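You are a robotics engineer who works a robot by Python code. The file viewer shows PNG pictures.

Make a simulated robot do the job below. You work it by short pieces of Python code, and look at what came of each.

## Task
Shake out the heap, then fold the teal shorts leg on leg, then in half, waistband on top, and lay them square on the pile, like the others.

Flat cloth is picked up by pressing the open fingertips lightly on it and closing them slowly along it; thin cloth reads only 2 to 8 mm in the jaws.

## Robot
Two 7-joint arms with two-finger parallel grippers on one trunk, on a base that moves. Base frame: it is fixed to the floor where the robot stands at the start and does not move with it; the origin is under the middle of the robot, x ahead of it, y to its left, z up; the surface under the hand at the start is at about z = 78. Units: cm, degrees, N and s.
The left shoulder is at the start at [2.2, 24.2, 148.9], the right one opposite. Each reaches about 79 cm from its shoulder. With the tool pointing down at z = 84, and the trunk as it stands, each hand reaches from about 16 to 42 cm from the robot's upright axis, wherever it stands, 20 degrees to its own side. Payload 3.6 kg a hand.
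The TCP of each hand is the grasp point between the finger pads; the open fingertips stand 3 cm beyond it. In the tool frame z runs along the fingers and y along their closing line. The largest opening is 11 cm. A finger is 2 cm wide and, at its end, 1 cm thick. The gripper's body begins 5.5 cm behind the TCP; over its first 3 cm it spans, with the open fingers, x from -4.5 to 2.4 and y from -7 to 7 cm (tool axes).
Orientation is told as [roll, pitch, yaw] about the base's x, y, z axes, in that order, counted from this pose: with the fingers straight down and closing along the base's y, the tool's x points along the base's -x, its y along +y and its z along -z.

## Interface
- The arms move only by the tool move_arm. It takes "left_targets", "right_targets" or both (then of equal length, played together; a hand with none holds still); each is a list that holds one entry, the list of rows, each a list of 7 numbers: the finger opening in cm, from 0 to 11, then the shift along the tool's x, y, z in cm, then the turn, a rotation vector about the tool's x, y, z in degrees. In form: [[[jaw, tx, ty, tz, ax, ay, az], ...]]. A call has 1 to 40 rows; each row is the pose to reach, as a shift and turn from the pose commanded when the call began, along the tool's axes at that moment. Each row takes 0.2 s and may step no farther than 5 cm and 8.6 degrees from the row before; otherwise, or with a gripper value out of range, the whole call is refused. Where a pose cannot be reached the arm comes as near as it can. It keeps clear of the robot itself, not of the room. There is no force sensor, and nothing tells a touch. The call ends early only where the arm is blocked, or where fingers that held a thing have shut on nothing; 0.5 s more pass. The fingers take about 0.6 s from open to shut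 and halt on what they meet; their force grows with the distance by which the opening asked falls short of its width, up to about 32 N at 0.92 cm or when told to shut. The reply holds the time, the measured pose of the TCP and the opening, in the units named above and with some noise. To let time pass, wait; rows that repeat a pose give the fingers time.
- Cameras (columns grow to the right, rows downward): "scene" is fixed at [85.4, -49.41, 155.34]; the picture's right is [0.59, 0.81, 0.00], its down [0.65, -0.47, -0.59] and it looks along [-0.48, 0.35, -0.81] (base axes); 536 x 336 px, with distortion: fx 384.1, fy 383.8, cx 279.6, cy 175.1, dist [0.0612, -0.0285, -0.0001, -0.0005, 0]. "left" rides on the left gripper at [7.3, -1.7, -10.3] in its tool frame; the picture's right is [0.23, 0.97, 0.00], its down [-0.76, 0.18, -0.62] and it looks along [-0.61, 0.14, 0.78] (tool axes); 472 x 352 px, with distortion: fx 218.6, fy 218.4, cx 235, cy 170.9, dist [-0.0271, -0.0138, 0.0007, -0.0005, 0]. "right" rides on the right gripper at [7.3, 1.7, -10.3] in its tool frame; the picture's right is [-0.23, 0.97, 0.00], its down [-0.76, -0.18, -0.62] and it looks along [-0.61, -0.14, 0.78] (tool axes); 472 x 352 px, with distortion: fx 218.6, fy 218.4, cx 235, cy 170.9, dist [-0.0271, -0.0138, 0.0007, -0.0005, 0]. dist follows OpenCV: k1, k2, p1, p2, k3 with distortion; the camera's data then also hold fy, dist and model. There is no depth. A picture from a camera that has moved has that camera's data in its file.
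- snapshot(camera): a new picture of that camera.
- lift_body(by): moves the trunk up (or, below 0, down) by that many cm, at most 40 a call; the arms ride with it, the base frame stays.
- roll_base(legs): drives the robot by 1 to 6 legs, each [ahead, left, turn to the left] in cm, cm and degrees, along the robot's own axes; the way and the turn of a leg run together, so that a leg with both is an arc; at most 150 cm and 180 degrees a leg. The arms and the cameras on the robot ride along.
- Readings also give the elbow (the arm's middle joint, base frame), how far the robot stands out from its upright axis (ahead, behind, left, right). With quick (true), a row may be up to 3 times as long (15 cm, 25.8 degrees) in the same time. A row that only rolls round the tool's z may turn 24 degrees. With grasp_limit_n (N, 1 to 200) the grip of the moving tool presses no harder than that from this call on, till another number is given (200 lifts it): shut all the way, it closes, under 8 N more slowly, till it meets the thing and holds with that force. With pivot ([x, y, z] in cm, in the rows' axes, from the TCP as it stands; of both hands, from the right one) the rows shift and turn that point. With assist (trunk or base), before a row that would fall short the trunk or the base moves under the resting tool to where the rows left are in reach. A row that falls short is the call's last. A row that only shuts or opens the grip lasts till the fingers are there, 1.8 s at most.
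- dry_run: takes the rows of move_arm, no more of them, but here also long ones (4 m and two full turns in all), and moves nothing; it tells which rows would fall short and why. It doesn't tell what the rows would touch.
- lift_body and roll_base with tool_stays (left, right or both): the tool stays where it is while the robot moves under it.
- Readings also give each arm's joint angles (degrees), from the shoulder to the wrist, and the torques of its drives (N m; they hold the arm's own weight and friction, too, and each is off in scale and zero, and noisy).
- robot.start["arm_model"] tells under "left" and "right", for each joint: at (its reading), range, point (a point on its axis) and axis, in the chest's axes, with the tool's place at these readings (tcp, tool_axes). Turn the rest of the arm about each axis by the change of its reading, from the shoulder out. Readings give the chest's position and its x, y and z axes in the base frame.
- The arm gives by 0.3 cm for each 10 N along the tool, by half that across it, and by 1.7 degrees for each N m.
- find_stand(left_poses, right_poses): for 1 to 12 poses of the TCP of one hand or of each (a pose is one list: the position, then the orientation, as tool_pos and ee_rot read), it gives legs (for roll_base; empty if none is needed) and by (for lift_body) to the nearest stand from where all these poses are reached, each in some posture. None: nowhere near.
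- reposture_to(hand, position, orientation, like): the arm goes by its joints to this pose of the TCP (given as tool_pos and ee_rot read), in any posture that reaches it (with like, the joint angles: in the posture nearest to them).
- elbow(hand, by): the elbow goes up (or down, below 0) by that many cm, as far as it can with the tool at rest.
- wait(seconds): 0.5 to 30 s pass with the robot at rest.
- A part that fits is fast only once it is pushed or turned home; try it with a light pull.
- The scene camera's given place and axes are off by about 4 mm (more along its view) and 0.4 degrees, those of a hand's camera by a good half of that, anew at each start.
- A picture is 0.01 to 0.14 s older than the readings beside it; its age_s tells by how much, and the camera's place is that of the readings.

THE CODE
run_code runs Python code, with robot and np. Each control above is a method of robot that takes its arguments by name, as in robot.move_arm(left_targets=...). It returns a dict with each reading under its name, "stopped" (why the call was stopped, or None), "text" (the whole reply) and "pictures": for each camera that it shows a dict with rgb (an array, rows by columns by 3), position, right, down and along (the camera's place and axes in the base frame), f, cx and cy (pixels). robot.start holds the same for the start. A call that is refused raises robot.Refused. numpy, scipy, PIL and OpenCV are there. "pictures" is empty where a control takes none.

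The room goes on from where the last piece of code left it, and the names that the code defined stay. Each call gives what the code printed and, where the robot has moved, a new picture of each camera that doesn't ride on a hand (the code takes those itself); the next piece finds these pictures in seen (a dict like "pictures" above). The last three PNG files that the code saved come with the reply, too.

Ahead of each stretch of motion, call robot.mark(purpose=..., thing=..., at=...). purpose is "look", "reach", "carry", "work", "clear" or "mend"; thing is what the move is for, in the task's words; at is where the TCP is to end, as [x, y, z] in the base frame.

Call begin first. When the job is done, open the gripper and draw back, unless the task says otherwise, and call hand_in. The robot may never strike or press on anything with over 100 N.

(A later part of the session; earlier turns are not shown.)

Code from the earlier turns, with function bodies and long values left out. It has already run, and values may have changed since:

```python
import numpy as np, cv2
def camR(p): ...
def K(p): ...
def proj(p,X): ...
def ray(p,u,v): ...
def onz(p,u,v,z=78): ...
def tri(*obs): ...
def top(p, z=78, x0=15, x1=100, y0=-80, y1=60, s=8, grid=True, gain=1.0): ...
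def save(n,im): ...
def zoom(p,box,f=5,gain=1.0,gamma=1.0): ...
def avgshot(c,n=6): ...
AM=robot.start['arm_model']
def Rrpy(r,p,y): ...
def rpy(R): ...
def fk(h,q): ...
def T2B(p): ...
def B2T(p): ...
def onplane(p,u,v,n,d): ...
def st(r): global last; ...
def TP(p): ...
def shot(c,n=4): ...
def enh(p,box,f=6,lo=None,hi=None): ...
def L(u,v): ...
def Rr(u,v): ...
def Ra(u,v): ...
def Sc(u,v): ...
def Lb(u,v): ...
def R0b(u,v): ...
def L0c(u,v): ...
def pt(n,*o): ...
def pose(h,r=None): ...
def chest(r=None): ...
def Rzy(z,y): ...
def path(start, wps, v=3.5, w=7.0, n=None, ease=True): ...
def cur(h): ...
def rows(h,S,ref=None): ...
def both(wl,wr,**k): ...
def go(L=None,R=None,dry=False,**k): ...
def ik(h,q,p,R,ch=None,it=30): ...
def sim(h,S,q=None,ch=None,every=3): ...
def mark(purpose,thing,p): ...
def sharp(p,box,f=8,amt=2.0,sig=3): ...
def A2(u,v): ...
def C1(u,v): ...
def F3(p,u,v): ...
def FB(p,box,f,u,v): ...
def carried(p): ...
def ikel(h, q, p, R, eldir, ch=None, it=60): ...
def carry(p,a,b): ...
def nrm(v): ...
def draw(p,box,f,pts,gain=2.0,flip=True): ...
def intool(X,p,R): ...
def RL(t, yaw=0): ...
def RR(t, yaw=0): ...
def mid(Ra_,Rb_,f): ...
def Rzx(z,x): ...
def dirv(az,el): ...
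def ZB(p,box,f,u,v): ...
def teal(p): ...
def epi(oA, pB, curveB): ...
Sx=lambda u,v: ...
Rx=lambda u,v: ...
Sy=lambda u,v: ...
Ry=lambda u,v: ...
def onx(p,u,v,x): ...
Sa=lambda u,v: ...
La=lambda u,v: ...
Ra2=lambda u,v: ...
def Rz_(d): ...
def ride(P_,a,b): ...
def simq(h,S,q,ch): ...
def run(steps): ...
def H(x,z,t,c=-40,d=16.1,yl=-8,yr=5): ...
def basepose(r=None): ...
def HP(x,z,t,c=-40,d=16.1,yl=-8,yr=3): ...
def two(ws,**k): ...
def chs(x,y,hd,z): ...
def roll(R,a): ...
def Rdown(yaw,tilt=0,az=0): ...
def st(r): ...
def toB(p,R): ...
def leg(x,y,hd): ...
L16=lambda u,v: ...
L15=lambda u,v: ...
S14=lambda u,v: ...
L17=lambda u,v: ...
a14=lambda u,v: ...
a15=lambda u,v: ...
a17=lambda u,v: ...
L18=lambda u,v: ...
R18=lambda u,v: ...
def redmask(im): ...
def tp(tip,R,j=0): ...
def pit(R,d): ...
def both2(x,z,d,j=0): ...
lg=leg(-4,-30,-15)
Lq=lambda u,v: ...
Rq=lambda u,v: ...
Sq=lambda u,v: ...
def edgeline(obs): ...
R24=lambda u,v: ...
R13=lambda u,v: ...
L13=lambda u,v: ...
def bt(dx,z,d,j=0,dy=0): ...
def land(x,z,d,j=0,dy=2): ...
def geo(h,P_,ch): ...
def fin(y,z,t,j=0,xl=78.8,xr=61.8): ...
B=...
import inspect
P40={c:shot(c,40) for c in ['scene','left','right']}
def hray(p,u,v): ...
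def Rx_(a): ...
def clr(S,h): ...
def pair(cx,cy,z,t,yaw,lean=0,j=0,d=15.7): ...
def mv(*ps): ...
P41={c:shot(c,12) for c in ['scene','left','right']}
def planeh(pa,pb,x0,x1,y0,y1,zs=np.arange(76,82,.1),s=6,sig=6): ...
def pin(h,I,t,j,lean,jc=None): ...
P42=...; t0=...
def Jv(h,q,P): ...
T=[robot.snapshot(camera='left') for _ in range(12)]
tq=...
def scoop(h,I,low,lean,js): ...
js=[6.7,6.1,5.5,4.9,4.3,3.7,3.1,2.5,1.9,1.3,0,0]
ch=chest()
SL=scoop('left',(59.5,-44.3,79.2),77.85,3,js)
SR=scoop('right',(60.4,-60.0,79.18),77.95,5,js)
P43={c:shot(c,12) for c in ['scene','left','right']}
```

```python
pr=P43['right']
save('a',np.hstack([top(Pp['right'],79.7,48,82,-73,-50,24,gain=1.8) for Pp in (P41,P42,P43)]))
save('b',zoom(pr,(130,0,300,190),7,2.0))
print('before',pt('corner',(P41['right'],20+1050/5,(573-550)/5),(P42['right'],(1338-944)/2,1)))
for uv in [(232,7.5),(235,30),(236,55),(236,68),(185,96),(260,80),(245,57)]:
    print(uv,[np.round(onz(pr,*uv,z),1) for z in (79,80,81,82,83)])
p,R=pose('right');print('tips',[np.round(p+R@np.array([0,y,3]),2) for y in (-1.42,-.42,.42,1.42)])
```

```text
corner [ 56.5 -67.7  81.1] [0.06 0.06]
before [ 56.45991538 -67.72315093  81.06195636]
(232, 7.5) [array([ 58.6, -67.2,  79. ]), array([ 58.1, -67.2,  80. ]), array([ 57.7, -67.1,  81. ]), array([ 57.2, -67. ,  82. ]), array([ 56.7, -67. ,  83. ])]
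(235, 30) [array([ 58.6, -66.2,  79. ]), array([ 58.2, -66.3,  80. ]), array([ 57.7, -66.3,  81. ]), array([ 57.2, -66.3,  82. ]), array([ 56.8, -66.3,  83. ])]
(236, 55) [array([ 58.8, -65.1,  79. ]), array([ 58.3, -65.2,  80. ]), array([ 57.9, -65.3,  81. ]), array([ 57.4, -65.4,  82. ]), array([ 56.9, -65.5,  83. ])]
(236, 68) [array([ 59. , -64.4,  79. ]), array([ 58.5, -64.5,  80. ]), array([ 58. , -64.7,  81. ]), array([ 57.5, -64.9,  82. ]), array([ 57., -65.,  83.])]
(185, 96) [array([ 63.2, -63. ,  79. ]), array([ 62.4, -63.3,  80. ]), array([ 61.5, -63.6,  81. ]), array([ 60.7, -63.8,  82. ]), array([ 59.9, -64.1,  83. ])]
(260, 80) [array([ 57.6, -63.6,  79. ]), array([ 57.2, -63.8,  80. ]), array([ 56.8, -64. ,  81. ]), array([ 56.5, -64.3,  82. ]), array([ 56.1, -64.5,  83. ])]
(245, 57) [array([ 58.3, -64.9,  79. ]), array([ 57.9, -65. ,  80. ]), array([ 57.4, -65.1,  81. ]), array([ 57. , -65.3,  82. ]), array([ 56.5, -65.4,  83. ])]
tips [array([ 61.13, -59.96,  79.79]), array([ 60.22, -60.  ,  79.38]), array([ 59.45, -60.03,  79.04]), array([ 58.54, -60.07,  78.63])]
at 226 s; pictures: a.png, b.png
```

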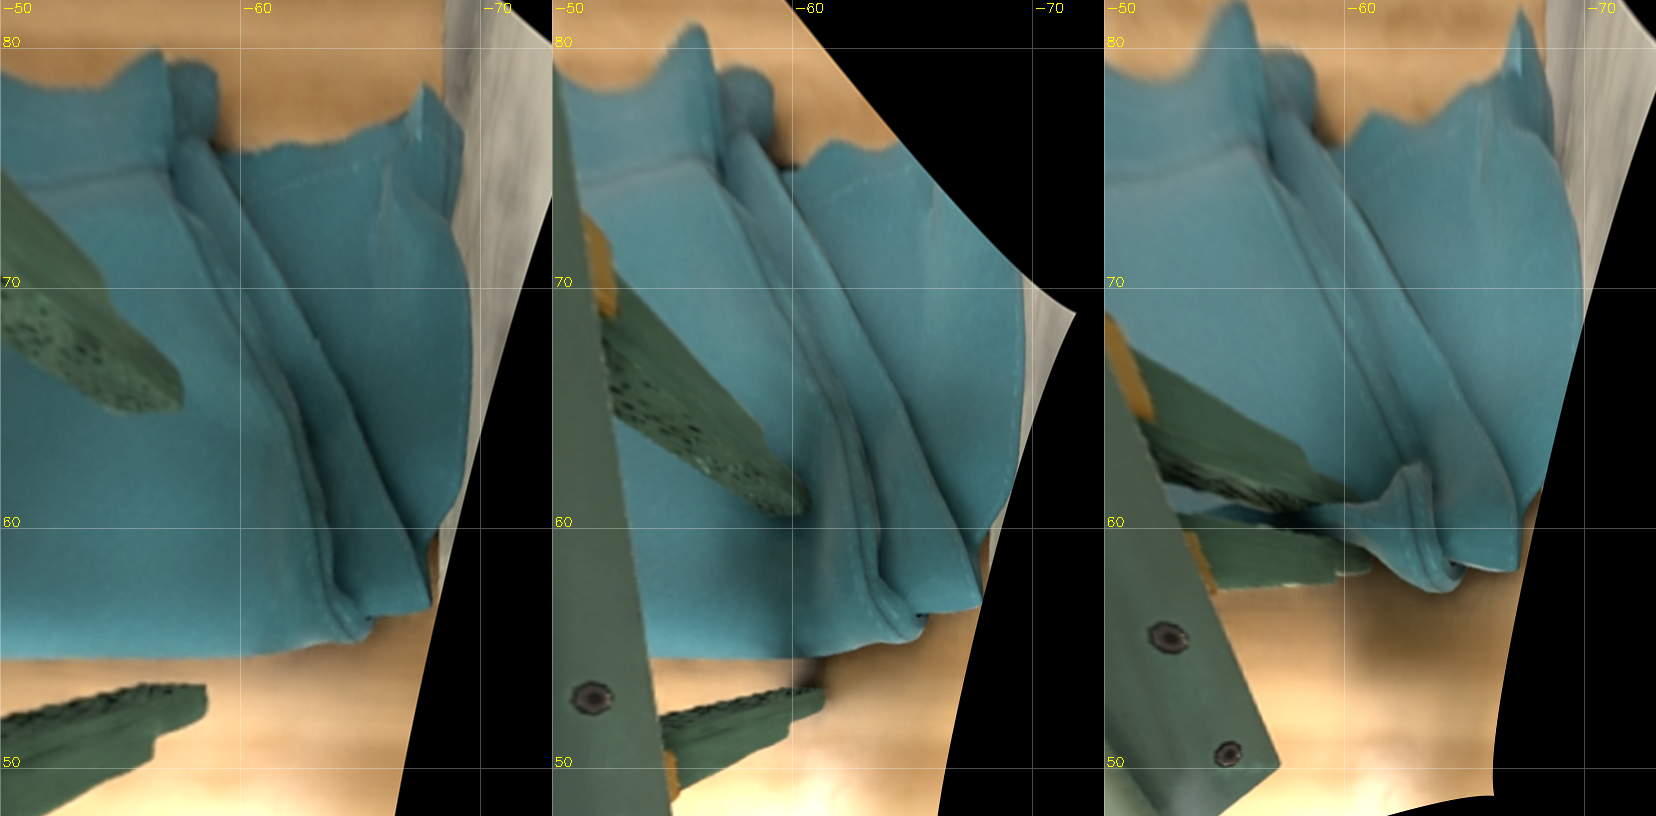

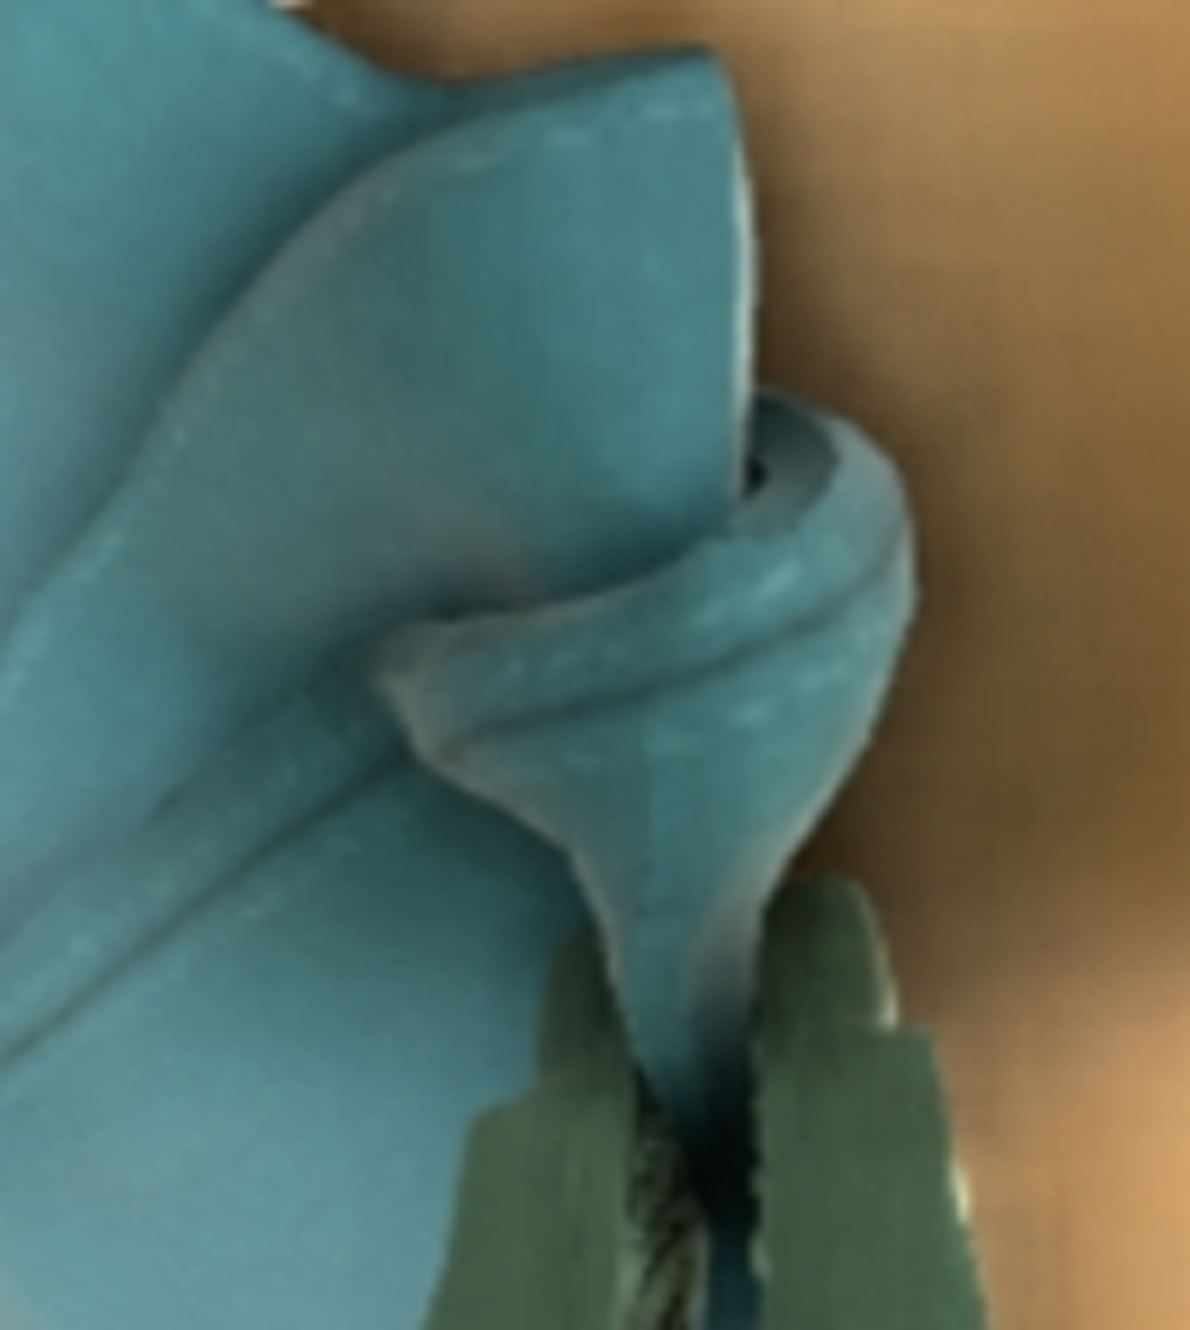

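```python
OFF={'left':np.array([-.45,0,-.2]),'right':np.array([.45,0,.2])}
def pair(cx,cy,z,t,yaw,lean=4,j=0,d=15.7):
    u=Rz_(yaw)@np.array([0,1,0.]);c=np.array([cx,cy,z],float)
    return tp(c+u*d/2+OFF['left'],Rz_(yaw)@Rx_(-lean+1)@RL(t,0),j),tp(c-u*d/2+OFF['right'],Rz_(yaw)@Rx_(-lean-1)@RR(t,0),j)
print([np.round(x[0],2) for x in pair(59.35,-52.15,79.15,24,0)],cur('left')[0],cur('right')[0])
rg={h:np.array(AM[h]['range']) for h in ('left','right')}
def marg(h,q): return np.min(np.minimum(q-rg[h][:,0],rg[h][:,1]-q))
def bestel(h,P_,ch,q0,angs=(0,20,40,60,80)):
    s=1 if h=='left' else -1;out=[]
    for a in angs:
        d=ch[1]@np.array([-.2,s*np.sin(np.radians(a)),-np.cos(np.radians(a))])
        q,e,el=ikel(h,q0,P_[0],P_[1],d,ch,40);out.append((a,q,e,el))
    return out
qL=np.array(last['left_joint angles']);qR=np.array(last['right_joint angles'])
res=[]
import itertools,time
t_=time.time()
K=[pair(72.3,-21,102,35,-90),pair(72.3,1.8,82.3,26,-90)]
for x,y,hd in itertools.product((25,),(8,14,20,26),(-65,-50,-38,-25,-10)):
    ch=chs(x,y,hd,123);row=[]
    for i,(h,q0) in enumerate((('left',[45,20,-25,85,80,-95,-85]),('right',[55,10,-70,55,70,-130,70]))):
        for k in K:
            o=[(marg(h,q) if e<.3 else -e,a) for a,q,e,el in bestel(h,k[i],ch,q0)]
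            D=geo(h,k[i],ch)[0]
            row.append(f"D{D:.0f} "+' '.join(f'{m:3.0f}' for m,a in o))
    print((x,y,hd),' | '.join(row))
print(time.time()-t_)
```

```text
[array([ 57.68, -44.16,  81.69]), array([ 58.58, -59.76,  82.08])] [ 57.63097875 -44.17084545  81.77      ] [ 58.61372799 -59.78296907  81.94      ]
(25, 8, -65) D38   9  32  32  32  32 | D38  29  31  31  19 -10 | D61 -25 -25 -25 -25 -25 | D67 -41 -41 -41 -41 -41
(25, 8, -50) D44  20  38  46  46  46 | D40  32  37  37  37  37 | D57 -49 -47 -46 -43  -7 | D65 -33 -33 -33 -33 -33
(25, 8, -38) D49  20  33  44  54  58 | D44  32  46  46  46  46 | D52 -48 -45 -41 -36 -27 | D62 -25 -25 -25 -25 -25
(25, 8, -25) D54   7  16  25  32  36 | D48  25  38  49  59  60 | D47 -45 -40 -34 -26 -19 | D58 -18 -15 -13 -11  -9
(25, 8, -10) D61  -5  -5  -5  -5  -5 | D54  13  23  30  37  40 | D41 -40 -34 -27 -20 -14 | D53  -6  -5 -38 -32   7
(25, 14, -65) D42  20  38  41  41  41 | D39  33  32  33  33  18 | D62 -24 -24 -24 -24 -24 | D66 -37 -37 -37 -37 -37
(25, 14, -50) D48  27  40  53  57  57 | D42  34  41  41  41  41 | D57 -20 -16 -11  -6  -0 | D63 -28 -28 -28 -28 -28
(25, 14, -38) D53  15  26  35  43  47 | D46  29  43  52  52  52 | D52 -49 -46 -42 -37  -5 | D60 -21 -20 -19 -17 -16
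(25, 14, -25) D58   2   8  13  18  21 | D51  21  32  42  50  55 | D47 -46 -41 -34 -27 -21 | D56 -12  -7  -3   0   4
(25, 14, -10) D65 -15 -15 -15 -15 -15 | D57   8  15  21  26  29 | D40 -41 -35 -28 -21 -16 | D51   0 -40 -34 -29   4
(25, 20, -65) D46  31  45  53  53  53 | D40  35  37  37  37  37 | D63 -25 -25 -25 -25 -25 | D65 -34 -34 -34 -34 -34
(25, 20, -50) D52  23  34  45  52  57 | D44  32  46  48  48  48 | D57 -17 -12  -6   0   4 | D61 -24 -24 -24 -24 -24
(25, 20, -38) D57  11  18  25  30  33 | D49  26  38  50  60  60 | D52  -6 -47 -43 -39   9 | D58 -16 -13 -11  -8  -5
(25, 20, -25) D63  -2  -2  -2  -2  -2 | D54  16  26  34  40  44 | D47 -48 -43 -36 -30 -23 | D54  -6   1   6   9  14
(25, 20, -10) D69 -22 -22 -22 -22 -22 | D60   2   6   9  12  13 | D41 -42 -36 -30 -24 -19 | D48   1 -38 -33 -27   8
(25, 26, -65) D51  35  47  58  67  62 | D43  36  43  43  43  43 | D64 -23 -23 -23 -23 -23 | D65 -32 -32 -32 -32 -32
(25, 26, -50) D57  19  27  35  40  43 | D47  30  43  56  56  56 | D58 -13  -8  -2   3   6 | D60 -20 -20 -20 -20 -20
(25, 26, -38) D62  -1  -1  -1  -1  -1 | D52  22  33  43  50  55 | D53  -1   8  -1   4  22 | D57 -12  -7  -3   1   4
(25, 26, -25) D68  -9  -9  -9  -9  -9 | D57  11  18  24  29  32 | D48 -50 -46 -40 -33   7 | D52  -1   7   9  11  21
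(25, 26, -10) D74 -29 -29 -29 -29 -29 | D63  -5  -5  -5  -5  -5 | D41 -44 -38 -32 -27 -20 | D47   5 -38 -32 -27  14
2.189875364303589
at 226 s; pictures: none, as the robot has not moved
```

```python
def best(h,P_,ch,seeds,angs=(0,25,50,75,100)):
    D=geo(h,P_,ch)[0]
    if D>58.8: return (-D,None,None,None)
    b=(-20,None,None,None)
    for q0 in seeds:
        for a,q,e,el in bestel(h,P_,ch,q0,angs):
            if e<.3 and q[5]<0:
                m=min(marg(h,q),(59.9-D)*6)
                if m>b[0]+1: b=(m,a,q,el)
    return b
sdL=[[45,20,-25,85,80,-95,-85]];sdR=[[50,20,-30,80,60,-130,45]]
t_=time.time();out=[]
for x,y,hd,z in itertools.product((25,),(12,17,22,27),(-42,-32,-22),(112,118,123,130)):
    ch=chs(x,y,hd,z)
    s_=[];
    for t in (15,30,45):
        k=pair(72.3,-20,101.5,t,-90);l=best('left',k[0],ch,sdL,(0,30,60))
        r_=best('right',k[1],ch,sdR,(25,50,75,100)) if l[0]>0 else l
        s_.append((min(l[0],r_[0]),t,l[1],r_[1]))
    s_=max(s_,key=lambda a:a[0])
    if s_[0]<0: continue
    e_=[]
    for t in (15,25):
        k=pair(72.3,1.8,82.3,t,-90);l=best('left',k[0],ch,sdL,(0,30,60));r_=best('right',k[1],ch,sdR,(25,50,75,100))
        e_.append((round(min(l[0],r_[0])),t,l[1],r_[1]))
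    out.append((min(s_[0],e_[1][0]),(x,y,hd,z),(round(s_[0]),)+s_[1:],e_))
for o in sorted(out,key=lambda a:-a[0])[:25]: print(round(o[0]),*o[1:])
print(time.time()-t_)
```

```text
12 (25, 22, -32, 112) (16, 45, 30, 100) [(17, 15, 60, 100), (12, 25, 60, 100)]
11 (25, 22, -32, 118) (13, 45, 30, 100) [(16, 15, 60, 100), (11, 25, 60, 100)]
8 (25, 22, -32, 123) (8, 45, 30, 100) [(14, 15, 60, 100), (9, 25, 60, 100)]
8 (25, 12, -22, 112) (10, 30, 60, 100) [(15, 15, 60, 100), (8, 25, 60, 100)]
8 (25, 12, -22, 118) (10, 30, 60, 100) [(14, 15, 60, 100), (8, 25, 60, 100)]
6 (25, 12, -22, 123) (7, 30, 30, 100) [(13, 15, 60, 100), (6, 25, 60, 100)]
5 (25, 27, -42, 112) (18, 45, 30, 100) [(9, 15, 60, 100), (5, 25, 60, 100)]
4 (25, 17, -32, 112) (14, 30, 30, 100) [(9, 15, 60, 100), (4, 25, 60, 100)]
3 (25, 17, -32, 118) (14, 30, 30, 100) [(9, 15, 60, 100), (3, 25, 60, 100)]
3 (25, 27, -42, 118) (16, 45, 30, 100) [(8, 15, 60, 100), (3, 25, 60, 100)]
1 (25, 17, -32, 123) (14, 45, 60, 100) [(7, 15, 60, 100), (1, 25, 60, 100)]
1 (25, 17, -22, 118) (1, 45, 60, 100) [(22, 15, 60, 100), (16, 25, 60, 100)]
0 (25, 17, -22, 112) (0, 45, 60, 100) [(23, 15, 60, 100), (17, 25, 60, 100)]
0 (25, 27, -42, 123) (11, 45, 0, 100) [(5, 15, 60, 100), (0, 25, 60, 100)]
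-20 (25, 12, -42, 112) (15, 15, 60, 100) [(-20, 15, 60, None), (-20, 25, 30, None)]
-20 (25, 12, -32, 112) (19, 30, 60, 100) [(1, 15, 60, 100), (-20, 25, 60, None)]
-20 (25, 12, -32, 118) (26, 30, 60, 100) [(1, 15, 60, 100), (-20, 25, 60, None)]
-20 (25, 12, -32, 123) (25, 30, 60, 100) [(-20, 15, 60, None), (-20, 25, 60, None)]
-20 (25, 12, -22, 130) (0, 45, 30, 100) [(8, 15, 30, 100), (-20, 25, 30, None)]
-20 (25, 17, -42, 112) (16, 30, 60, 100) [(-20, 15, 60, None), (-20, 25, 30, None)]
-20 (25, 17, -42, 118) (16, 30, 60, 100) [(-20, 15, 60, None), (-20, 25, 30, None)]
-20 (25, 22, -42, 112) (17, 30, 30, 100) [(3, 15, 60, 100), (-20, 25, 60, None)]
-20 (25, 22, -42, 118) (17, 45, 60, 100) [(1, 15, 60, 100), (-20, 25, 60, None)]
-20 (25, 22, -42, 123) (17, 45, 60, 100) [(-20, 15, 60, None), (-20, 25, 60, None)]
-59 (25, 12, -42, 118) (16, 15, 60, 100) [(-20, 15, 60, None), (-59, 25, 30, None)]
3.7541840076446533
at 226 s; pictures: none, as the robot has not moved
```

```python
print(robot.start['stands out'] if 'stands out' in robot.start else robot.start.keys())
print(robot.start['text'][:1500])
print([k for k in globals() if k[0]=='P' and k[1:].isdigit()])
s0=TP(robot.start['pictures']['scene'])
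save('a',np.vstack([zoom(s0,(0,0,536,336),2,1.5,0.8),zoom(P43['scene'],(0,0,536,336),2,1.5,0.8)]))
```

```text
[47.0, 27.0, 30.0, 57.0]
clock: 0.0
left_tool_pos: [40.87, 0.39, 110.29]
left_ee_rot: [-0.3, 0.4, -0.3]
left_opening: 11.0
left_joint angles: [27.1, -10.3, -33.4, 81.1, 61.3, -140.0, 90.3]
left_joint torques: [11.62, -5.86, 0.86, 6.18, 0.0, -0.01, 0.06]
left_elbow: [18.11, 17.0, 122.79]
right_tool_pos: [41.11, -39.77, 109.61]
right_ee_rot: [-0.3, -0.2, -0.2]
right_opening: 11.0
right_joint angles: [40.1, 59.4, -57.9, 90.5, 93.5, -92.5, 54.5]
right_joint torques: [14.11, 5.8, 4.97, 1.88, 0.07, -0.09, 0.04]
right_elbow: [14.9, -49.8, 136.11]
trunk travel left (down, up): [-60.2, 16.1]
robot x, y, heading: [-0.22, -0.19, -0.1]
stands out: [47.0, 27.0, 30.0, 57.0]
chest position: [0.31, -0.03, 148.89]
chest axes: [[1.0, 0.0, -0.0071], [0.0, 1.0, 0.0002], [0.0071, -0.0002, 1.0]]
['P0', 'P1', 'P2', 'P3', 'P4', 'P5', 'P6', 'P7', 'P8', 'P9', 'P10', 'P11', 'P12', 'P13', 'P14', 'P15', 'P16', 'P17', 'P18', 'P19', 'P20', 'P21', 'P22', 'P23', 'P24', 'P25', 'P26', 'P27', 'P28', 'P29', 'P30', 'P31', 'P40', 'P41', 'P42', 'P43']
at 226 s; pictures: a.png
```

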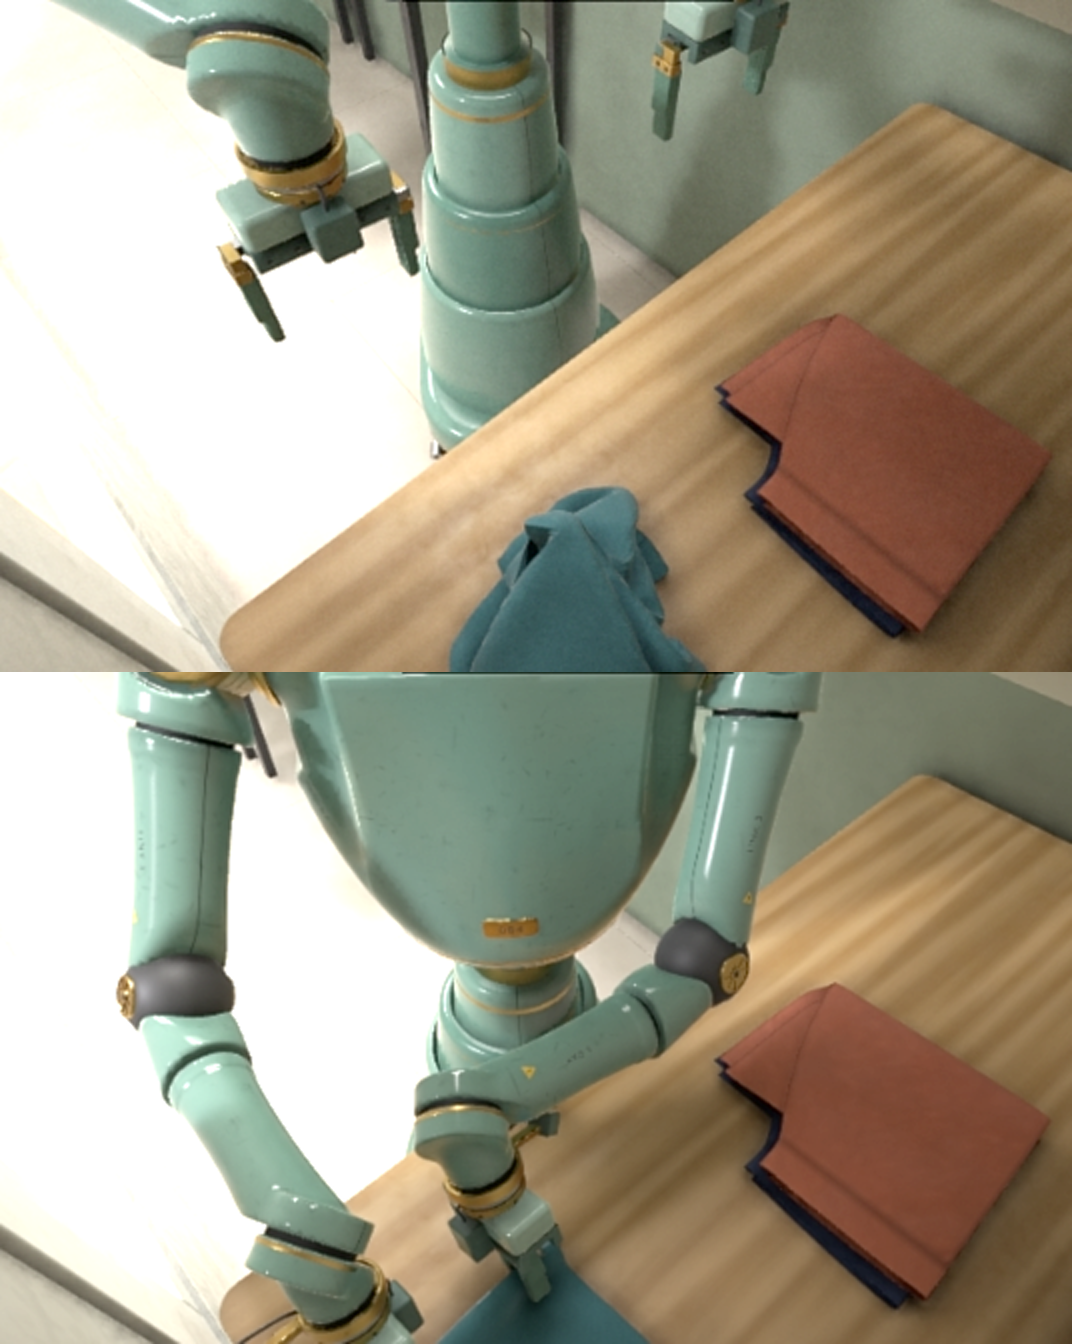

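```python
def colimg(p,b,zs,rs):
    im=zoom(p,(170,60,370,260),4,1.5,.8)
    for z in zs:
        for r_,c in rs:
            a=np.linspace(0,2*np.pi,90);uv=(proj(p,np.c_[b[0]+r_*np.cos(a),b[1]+r_*np.sin(a),np.full(90,z)])-[170,60]+.5)*4
            cv2.polylines(im,[uv.astype(np.int32)],True,c,1)
    return im
save('a',np.hstack([colimg(s0,(0,0),[77],[(8,(255,0,0)),(10,(255,255,0)),(12,(0,0,255))]),colimg(P40['scene'],basepose()[0],[77],[(8,(255,0,0)),(10,(255,255,0)),(12,(0,0,255))])]))
def rel(P_,b):
    c0=chest();bp,hd0=basepose()
    M=Rz_(hd0-b[2]);o=np.r_[b[0],b[1],0];o0=np.r_[bp,0]
    return (o0+M@(P_[0]-o),M@P_[1],P_[2])
def unrel(P_,b):
    bp,hd0=basepose();M=Rz_(b[2]-hd0);return (np.r_[b[0],b[1],0]+M@(P_[0]-np.r_[bp,0]),M@P_[1],P_[2])
def dry(ws):
    r=robot.dry_run(left_targets=[rows('left',[w[0] for w in ws])],right_targets=[rows('right',[w[1] for w in ws])]);return r['text']
peel=[pair(61,-51.5,88,28,0),pair(66,-50,102,42,-8)]
for b in [(24,20,-30),(24,16,-27),(24,22,-34),(24,13,-22)]:
    ws=peel+[tuple(rel(p,b) for p in k) for k in [pair(72,-20,103,42,-45),pair(72.3,-19,101.5,42,-90),pair(72.3,-8,91,32,-90),pair(72.3,1.8,82.3,22,-90)]]
    print(b,[np.round(unrel(p,b)[0]) for p in peel[-1]],dry(ws))
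```

```text
(24, 20, -30) [array([ 71.,  -1., 104.]), array([ 72., -16., 104.])] every row is in reach
(24, 16, -27) [array([ 72.,  -2., 104.]), array([ 74., -18., 104.])] every row is in reach
(24, 22, -34) [array([ 70.,  -2., 104.]), array([ 69., -18., 104.])] every row is in reach
(24, 13, -22) [array([ 74.,  -1., 104.]), array([ 77., -16., 104.])] every row is in reach
at 226 s; pictures: scene, a.png
```

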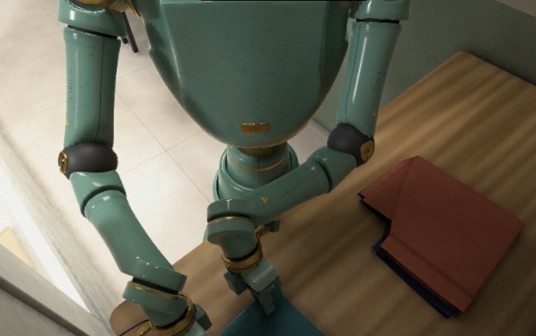

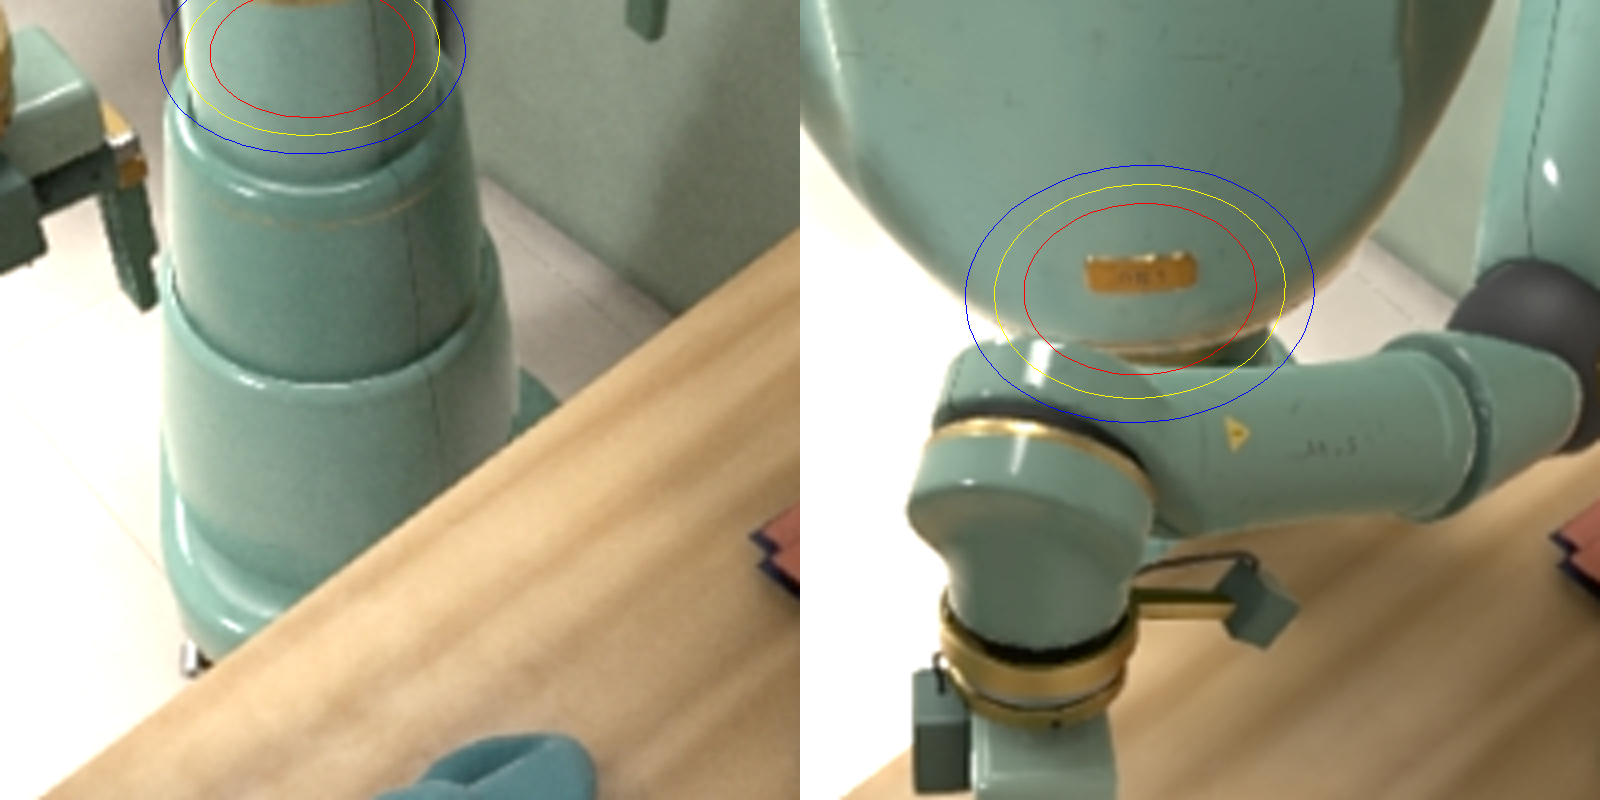

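```python
def ok(b,ys,ye,ts=40,te=24,xx=72.3):
    ws=peel+[tuple(rel(p,b) for p in k) for k in [pair(xx,ys,103,ts,-45),pair(xx,ys,101.5,ts,-90),pair(xx,(ys+ye)/2,91,(ts+te)/2,-90),pair(xx,ye,82.3,te,-90)]]
    return dry(ws)
for b in [(24.5,20,-30),(24.5,16,-27),(24.5,22,-34),(24.5,13,-22),(24.5,16,-32),(24.5,10,-22)]:
    print(b,[(ys,ye,ok(b,ys,ye).startswith('every')) for ys,ye in [(-22,2),(-25,2),(-20,5),(-20,8)]])
print(ok((24.5,20,-30),-28,12))
```

```text
(24.5, 20, -30) [(-22, 2, True), (-25, 2, False), (-20, 5, True), (-20, 8, False)]
(24.5, 16, -27) [(-22, 2, True), (-25, 2, True), (-20, 5, True), (-20, 8, False)]
(24.5, 22, -34) [(-22, 2, True), (-25, 2, False), (-20, 5, True), (-20, 8, False)]
(24.5, 13, -22) [(-22, 2, True), (-25, 2, True), (-20, 5, True), (-20, 8, False)]
(24.5, 16, -32) [(-22, 2, True), (-25, 2, True), (-20, 5, False), (-20, 8, False)]
(24.5, 10, -22) [(-22, 2, True), (-25, 2, True), (-20, 5, False), (-20, 8, False)]
left hand would fall short: row 4, 5 (row 4: joint 2 at its end (1 is at the shoulder); short by 2.8 cm and 19.0 degrees; another posture of the arm reaches the last pose; with assist the robot looks for a place from which the rows are in reach)
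right hand would fall short: row 5, 6 (row 5: the arm would meet the other arm; short by 19.4 cm and 8.0 degrees; no clear posture reaches the last pose from here; it does with the base -7.1 cm ahead and 7.1 to the left and the trunk moved by -15.0; with assist the robot looks for a place from which the rows are in reach)
at 226 s; pictures: scene
```

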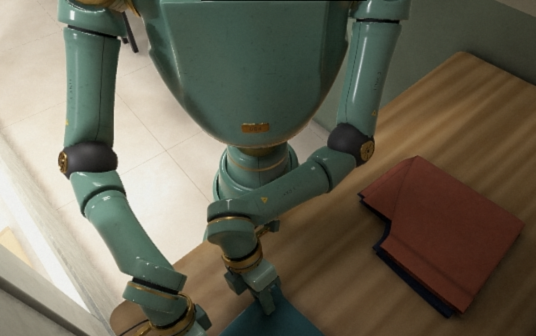

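```python
SL,SR=two([pair(61,-51.3,88.5,30,0)],v=2.2)
print(len(SL),clr(SR,'right'))
r=go(SL,SR,dry=True)
if r['text'].startswith('every'):
    mark('carry','teal shorts',SL[-1][0])
    r=go(SL,SR)
    P44={c:shot(c,12) for c in ['scene','left','right']}
    save('b',np.hstack([zoom(P44['left'],(0,0,472,352),2,1.5),zoom(P44['right'],(0,0,472,352),2,1.5)]))
    save('a',np.hstack([zoom(P44['left'],(130,20,350,220),4,2.0),zoom(P44['right'],(110,0,330,200),4,2.0)]))
```

```text
6 -69.25265008796838
every row is in reach
stopped None t 228.6
left T [ 59.1 -43.3  90.6] rpyT [ 29.3  -3.  -89.5] open 1.34 q [37.3, -8.9, -47.9, 88.8, 43.5, -143.2, 47.6] elbT [ 50.1 -15.2  97.5]
right T [ 59.8 -59.   91. ] rpyT [-29.6   4.8  89.8] open 0.78 q [44.9, 17.4, -38.3, 88.7, 61.2, -95.0, -62.6] elbT [ 22.4 -55.8 100.4]
baseT [ 20.8 -14.6] -38.0 chest [25.98, -14.14, 122.89] out [61.0, 33.0, 30.0, 39.0]
at 229 s; pictures: scene, b.png, a.png
```

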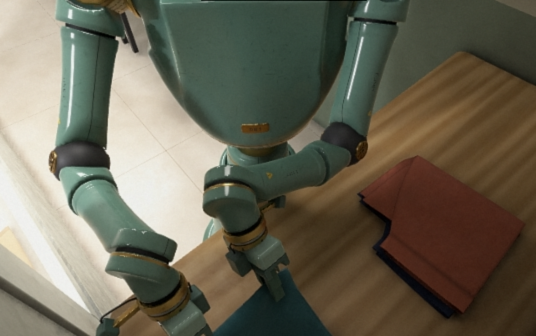

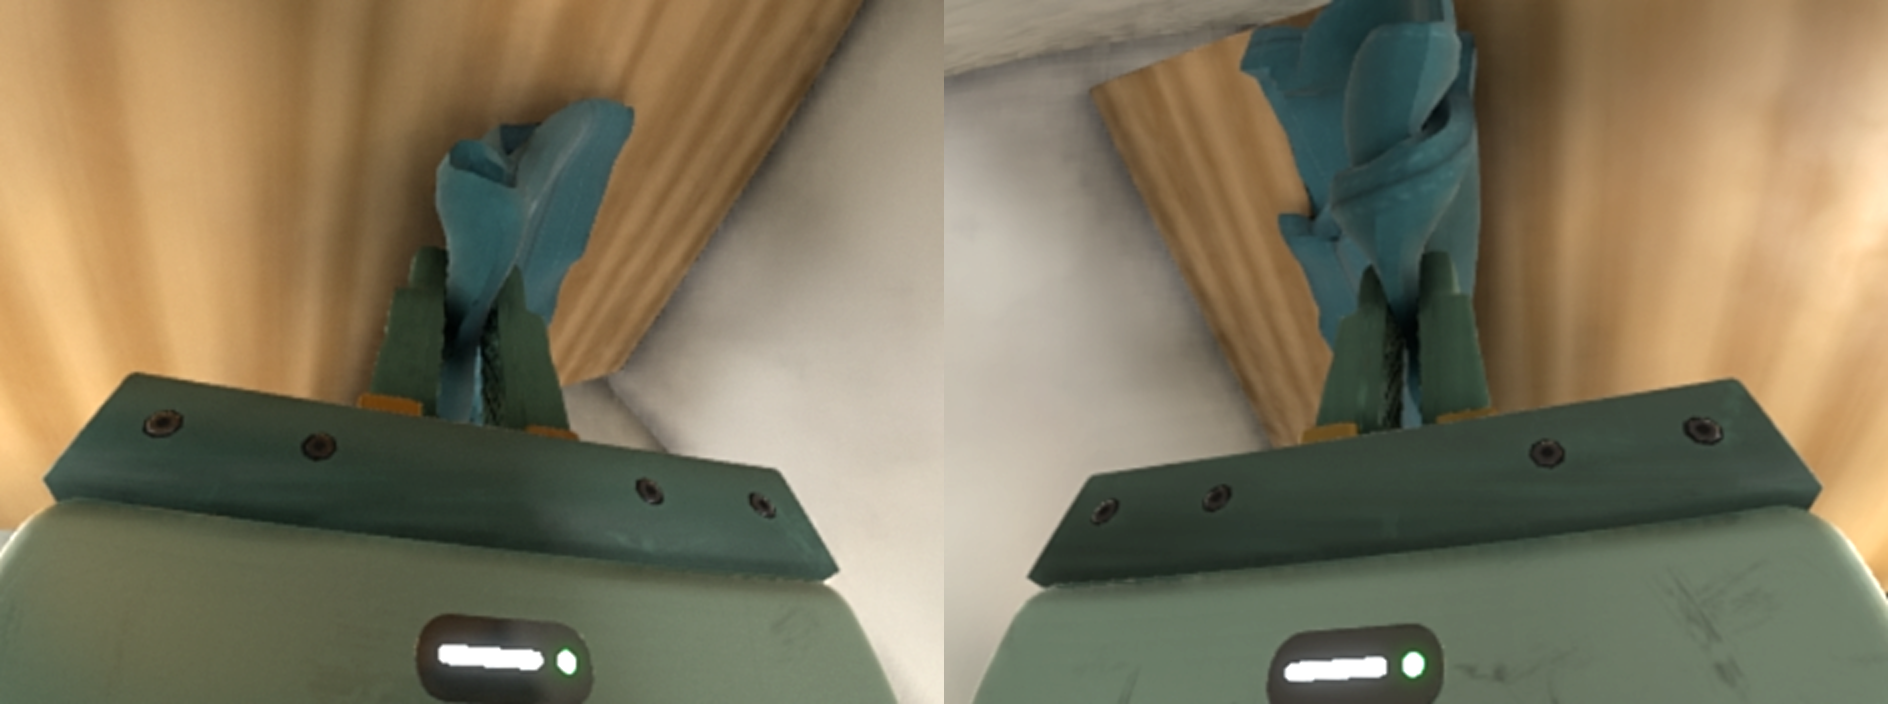

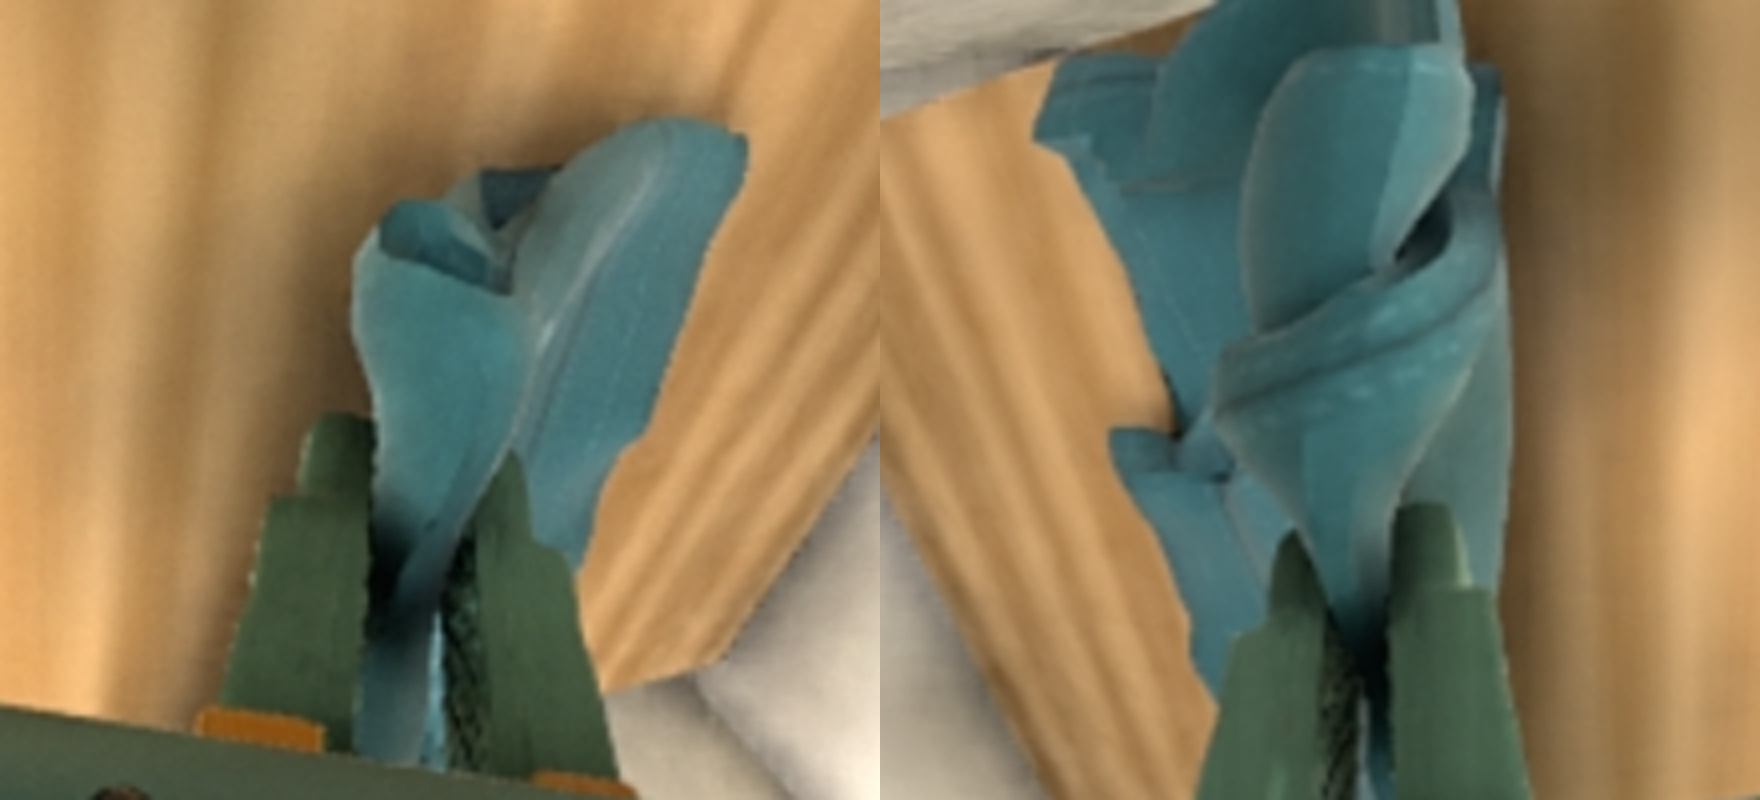

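```python
SL,SR=two([pair(63.5,-50.5,96,37,-3),pair(66,-49.5,104,42,-10)],v=2.6)
print(len(SL),clr(SR,'right'))
ch=chest();simq('left',SL,np.array(last['left_joint angles']),ch);simq('right',SR,np.array(last['right_joint angles']),ch)
r=go(SL,SR,dry=True)
if r['text'].startswith('every'):
    mark('carry','teal shorts',SL[-1][0])
    r=go(SL,SR)
    P45={c:shot(c,12) for c in ['scene','left','right']}
    save('b',np.hstack([zoom(P45['left'],(0,0,472,352),2,1.5),zoom(P45['right'],(0,0,472,352),2,1.5)]))
    save('a',zoom(P45['scene'],(0,0,536,336),2,1.4))
```

```text
9 -68.44458337512052
  left: end [ 65. -41. 106.] q [  44.  -11.  -37.  105.   48. -164.   35.] err 0.0 margin 0 |q6|min 145 elbow y -18..-15 zmin 98 end [ 52. -18. 100.]
  right: end [ 63. -57. 106.] q [  55.   12.  -35.  100.   62. -110.  -41.] err 0.0 margin 35 |q6|min 95 elbow y -56..-56 zmin 101 end [ 27. -56. 104.]
every row is in reach
stopped None t 231.3
left T [ 64.9 -41.3 106. ] rpyT [ 42.   -2.9 -99.9] open 1.33 q [42.5, -13.0, -35.4, 105.3, 42.4, -161.0, 29.5] elbT [ 50.7 -18.   99.7]
right T [ 63.1 -56.7 106.4] rpyT [-42.2   5.1  79.9] open 0.77 q [54.4, 11.6, -34.9, 100.1, 61.7, -110.3, -41.2] elbT [ 27.3 -55.9 103.7]
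baseT [ 20.8 -14.6] -38.0 chest [26.01, -14.15, 122.82] out [62.0, 33.0, 31.0, 35.0]
at 233 s; pictures: scene, b.png, a.png
```

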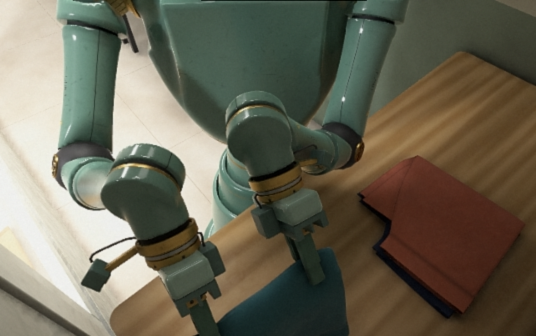

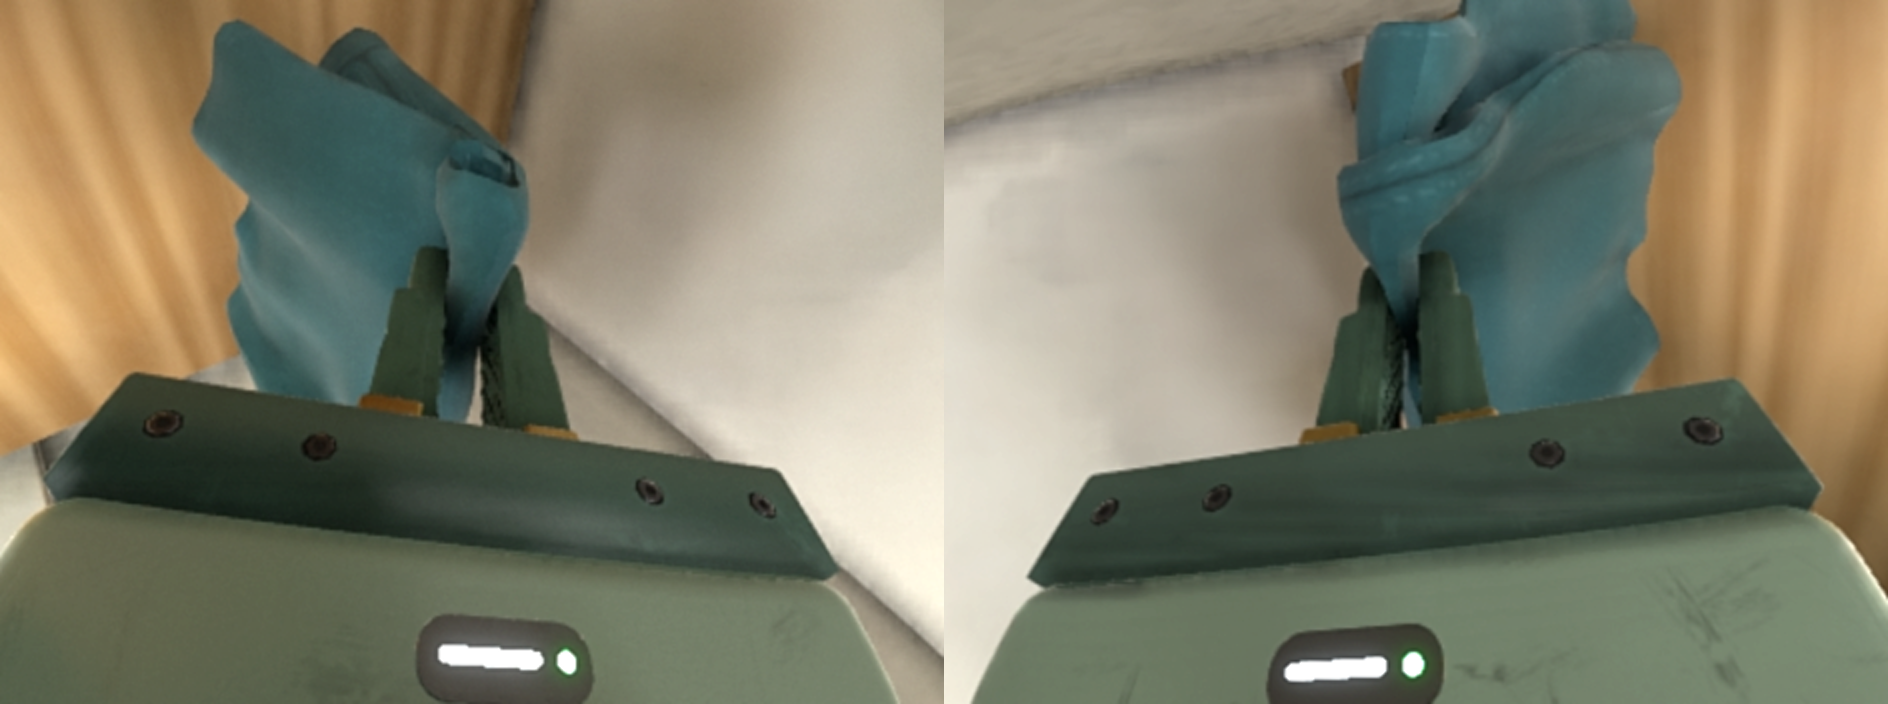

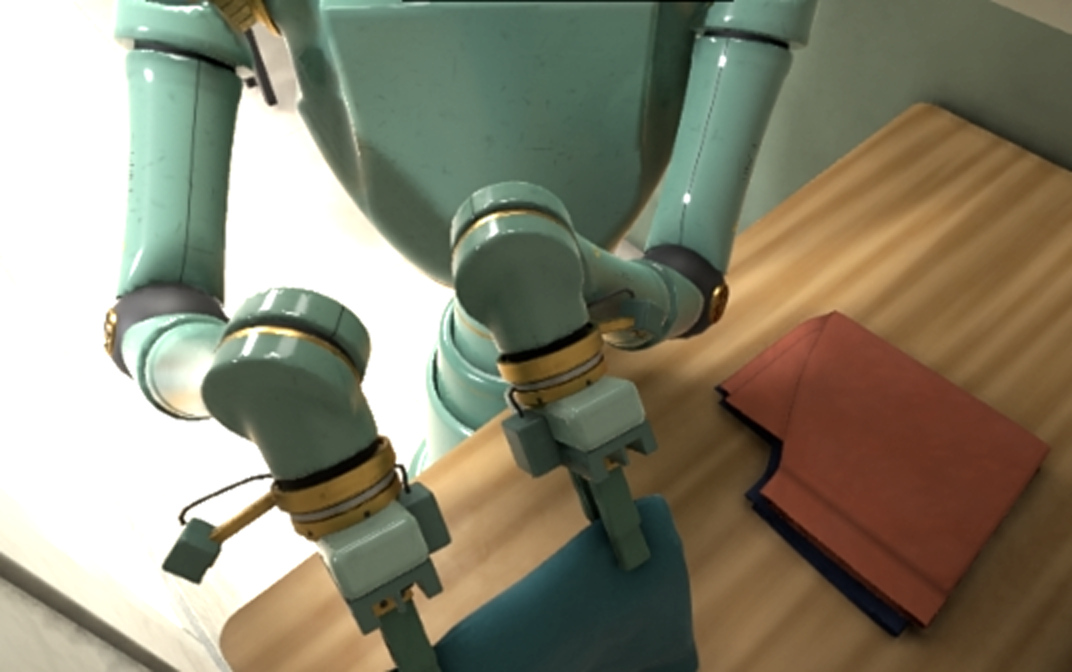

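```python
def onplane(p,u,v,o,n):
    d=ray(p,u,v);return p['position']+d*((o-p['position'])@n)/(d@n)
n_=Rz_(-10)@np.array([1.,0,0])
for h,uvs in (('left',[(116,10),(96,63),(122,100),(115,150),(180,15)]),('right',[((1680-944)/2,45),((1645-944)/2,120),((1660-944)/2,172),((1632-944)/2,10)])):
    p,R=pose(h);tip=p+3*R[:,2]
    for uv in uvs: print(h,uv,[np.round(onplane(P45[h],*uv,tip+n_*o,n_),1) for o in (-1.5,0,1.5)])
B=(24.5,16,-27);lg=leg(*B);print(lg)
ws=[tuple(rel(p,B) for p in k) for k in [pair(73,-16,104,42,-45),pair(72.3,-21,103,40,-90),pair(72.3,-8,91,32,-90),pair(72.3,3,82.3,24,-90)]]
print([np.round(unrel(cur(h),B)[0]) for h in ('left','right')],dry(ws))
```

```text
Traceback (most recent call last):
  File "code118", line 6, in <module>
    for uv in uvs: print(h,uv,[np.round(onplane(P45[h],*uv,tip+n_*o,n_),1) for o in (-1.5,0,1.5)])
                                        ~~~~~~~^^^^^^^^^^^^^^^^^^^^^^^^
  File "code118", line 2, in onplane
    d=ray(p,u,v);return p['position']+d*((o-p['position'])@n)/(d@n)
  File "code2", line 18, in ray
    n=cv2.undistortPoints(np.array([[[u,v]]],float),K(p),np.array(p['dist']))[0,0]
                                                    ~^^^
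TypeError: 'list' object is not callable
at 233 s; pictures: none, as the robot has not moved
```

```python
def K(p): return np.array([[p['f'],0,p['cx']],[0,p['fy'],p['cy']],[0,0,1.]])
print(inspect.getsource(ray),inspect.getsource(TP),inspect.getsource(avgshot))
for h,uvs in (('left',[(116,10),(96,63),(122,100),(115,150),(180,15)]),('right',[((1680-944)/2,45),((1645-944)/2,120),((1660-944)/2,172),((1632-944)/2,10)])):
    p,R=pose(h);tip=p+3*R[:,2]
    for uv in uvs: print(h,uv,[np.round(onplane(P45[h],*uv,tip+n_*o,n_),1) for o in (-1.5,0,1.5)])
BB=(24.5,16,-27);lg=leg(*BB);print(lg)
ws=[tuple(rel(p,BB) for p in k) for k in [pair(73,-16,104,42,-45),pair(72.3,-21,103,40,-90),pair(72.3,-8,91,32,-90),pair(72.3,3,82.3,24,-90)]]
print([np.round(unrel(cur(h),BB)[0]) for h in ('left','right')],dry(ws))
```

```text
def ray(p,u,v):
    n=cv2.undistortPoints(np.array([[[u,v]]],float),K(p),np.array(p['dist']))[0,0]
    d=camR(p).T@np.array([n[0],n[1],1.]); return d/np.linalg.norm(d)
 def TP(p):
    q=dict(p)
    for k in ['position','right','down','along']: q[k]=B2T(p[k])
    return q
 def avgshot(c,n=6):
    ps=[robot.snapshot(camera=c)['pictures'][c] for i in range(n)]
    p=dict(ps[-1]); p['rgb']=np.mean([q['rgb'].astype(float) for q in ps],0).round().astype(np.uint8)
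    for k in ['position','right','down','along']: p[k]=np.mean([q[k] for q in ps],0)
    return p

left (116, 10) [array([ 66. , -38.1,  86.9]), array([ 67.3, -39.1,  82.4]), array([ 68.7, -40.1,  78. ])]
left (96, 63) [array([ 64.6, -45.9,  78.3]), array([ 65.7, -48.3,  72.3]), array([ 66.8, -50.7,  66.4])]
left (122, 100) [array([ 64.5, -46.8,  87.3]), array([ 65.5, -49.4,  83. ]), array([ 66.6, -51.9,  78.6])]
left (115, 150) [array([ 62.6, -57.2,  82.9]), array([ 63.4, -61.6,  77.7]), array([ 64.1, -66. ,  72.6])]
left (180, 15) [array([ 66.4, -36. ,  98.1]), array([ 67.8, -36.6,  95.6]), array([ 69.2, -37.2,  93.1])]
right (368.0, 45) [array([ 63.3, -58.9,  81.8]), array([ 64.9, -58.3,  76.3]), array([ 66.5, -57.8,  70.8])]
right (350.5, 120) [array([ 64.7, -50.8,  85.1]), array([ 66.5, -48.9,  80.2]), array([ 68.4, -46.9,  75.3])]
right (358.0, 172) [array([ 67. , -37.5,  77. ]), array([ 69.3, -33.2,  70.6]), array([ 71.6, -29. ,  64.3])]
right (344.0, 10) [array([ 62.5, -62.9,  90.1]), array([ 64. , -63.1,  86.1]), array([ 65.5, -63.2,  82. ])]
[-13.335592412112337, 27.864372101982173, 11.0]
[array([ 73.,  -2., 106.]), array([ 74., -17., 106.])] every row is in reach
at 233 s; pictures: scene
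```

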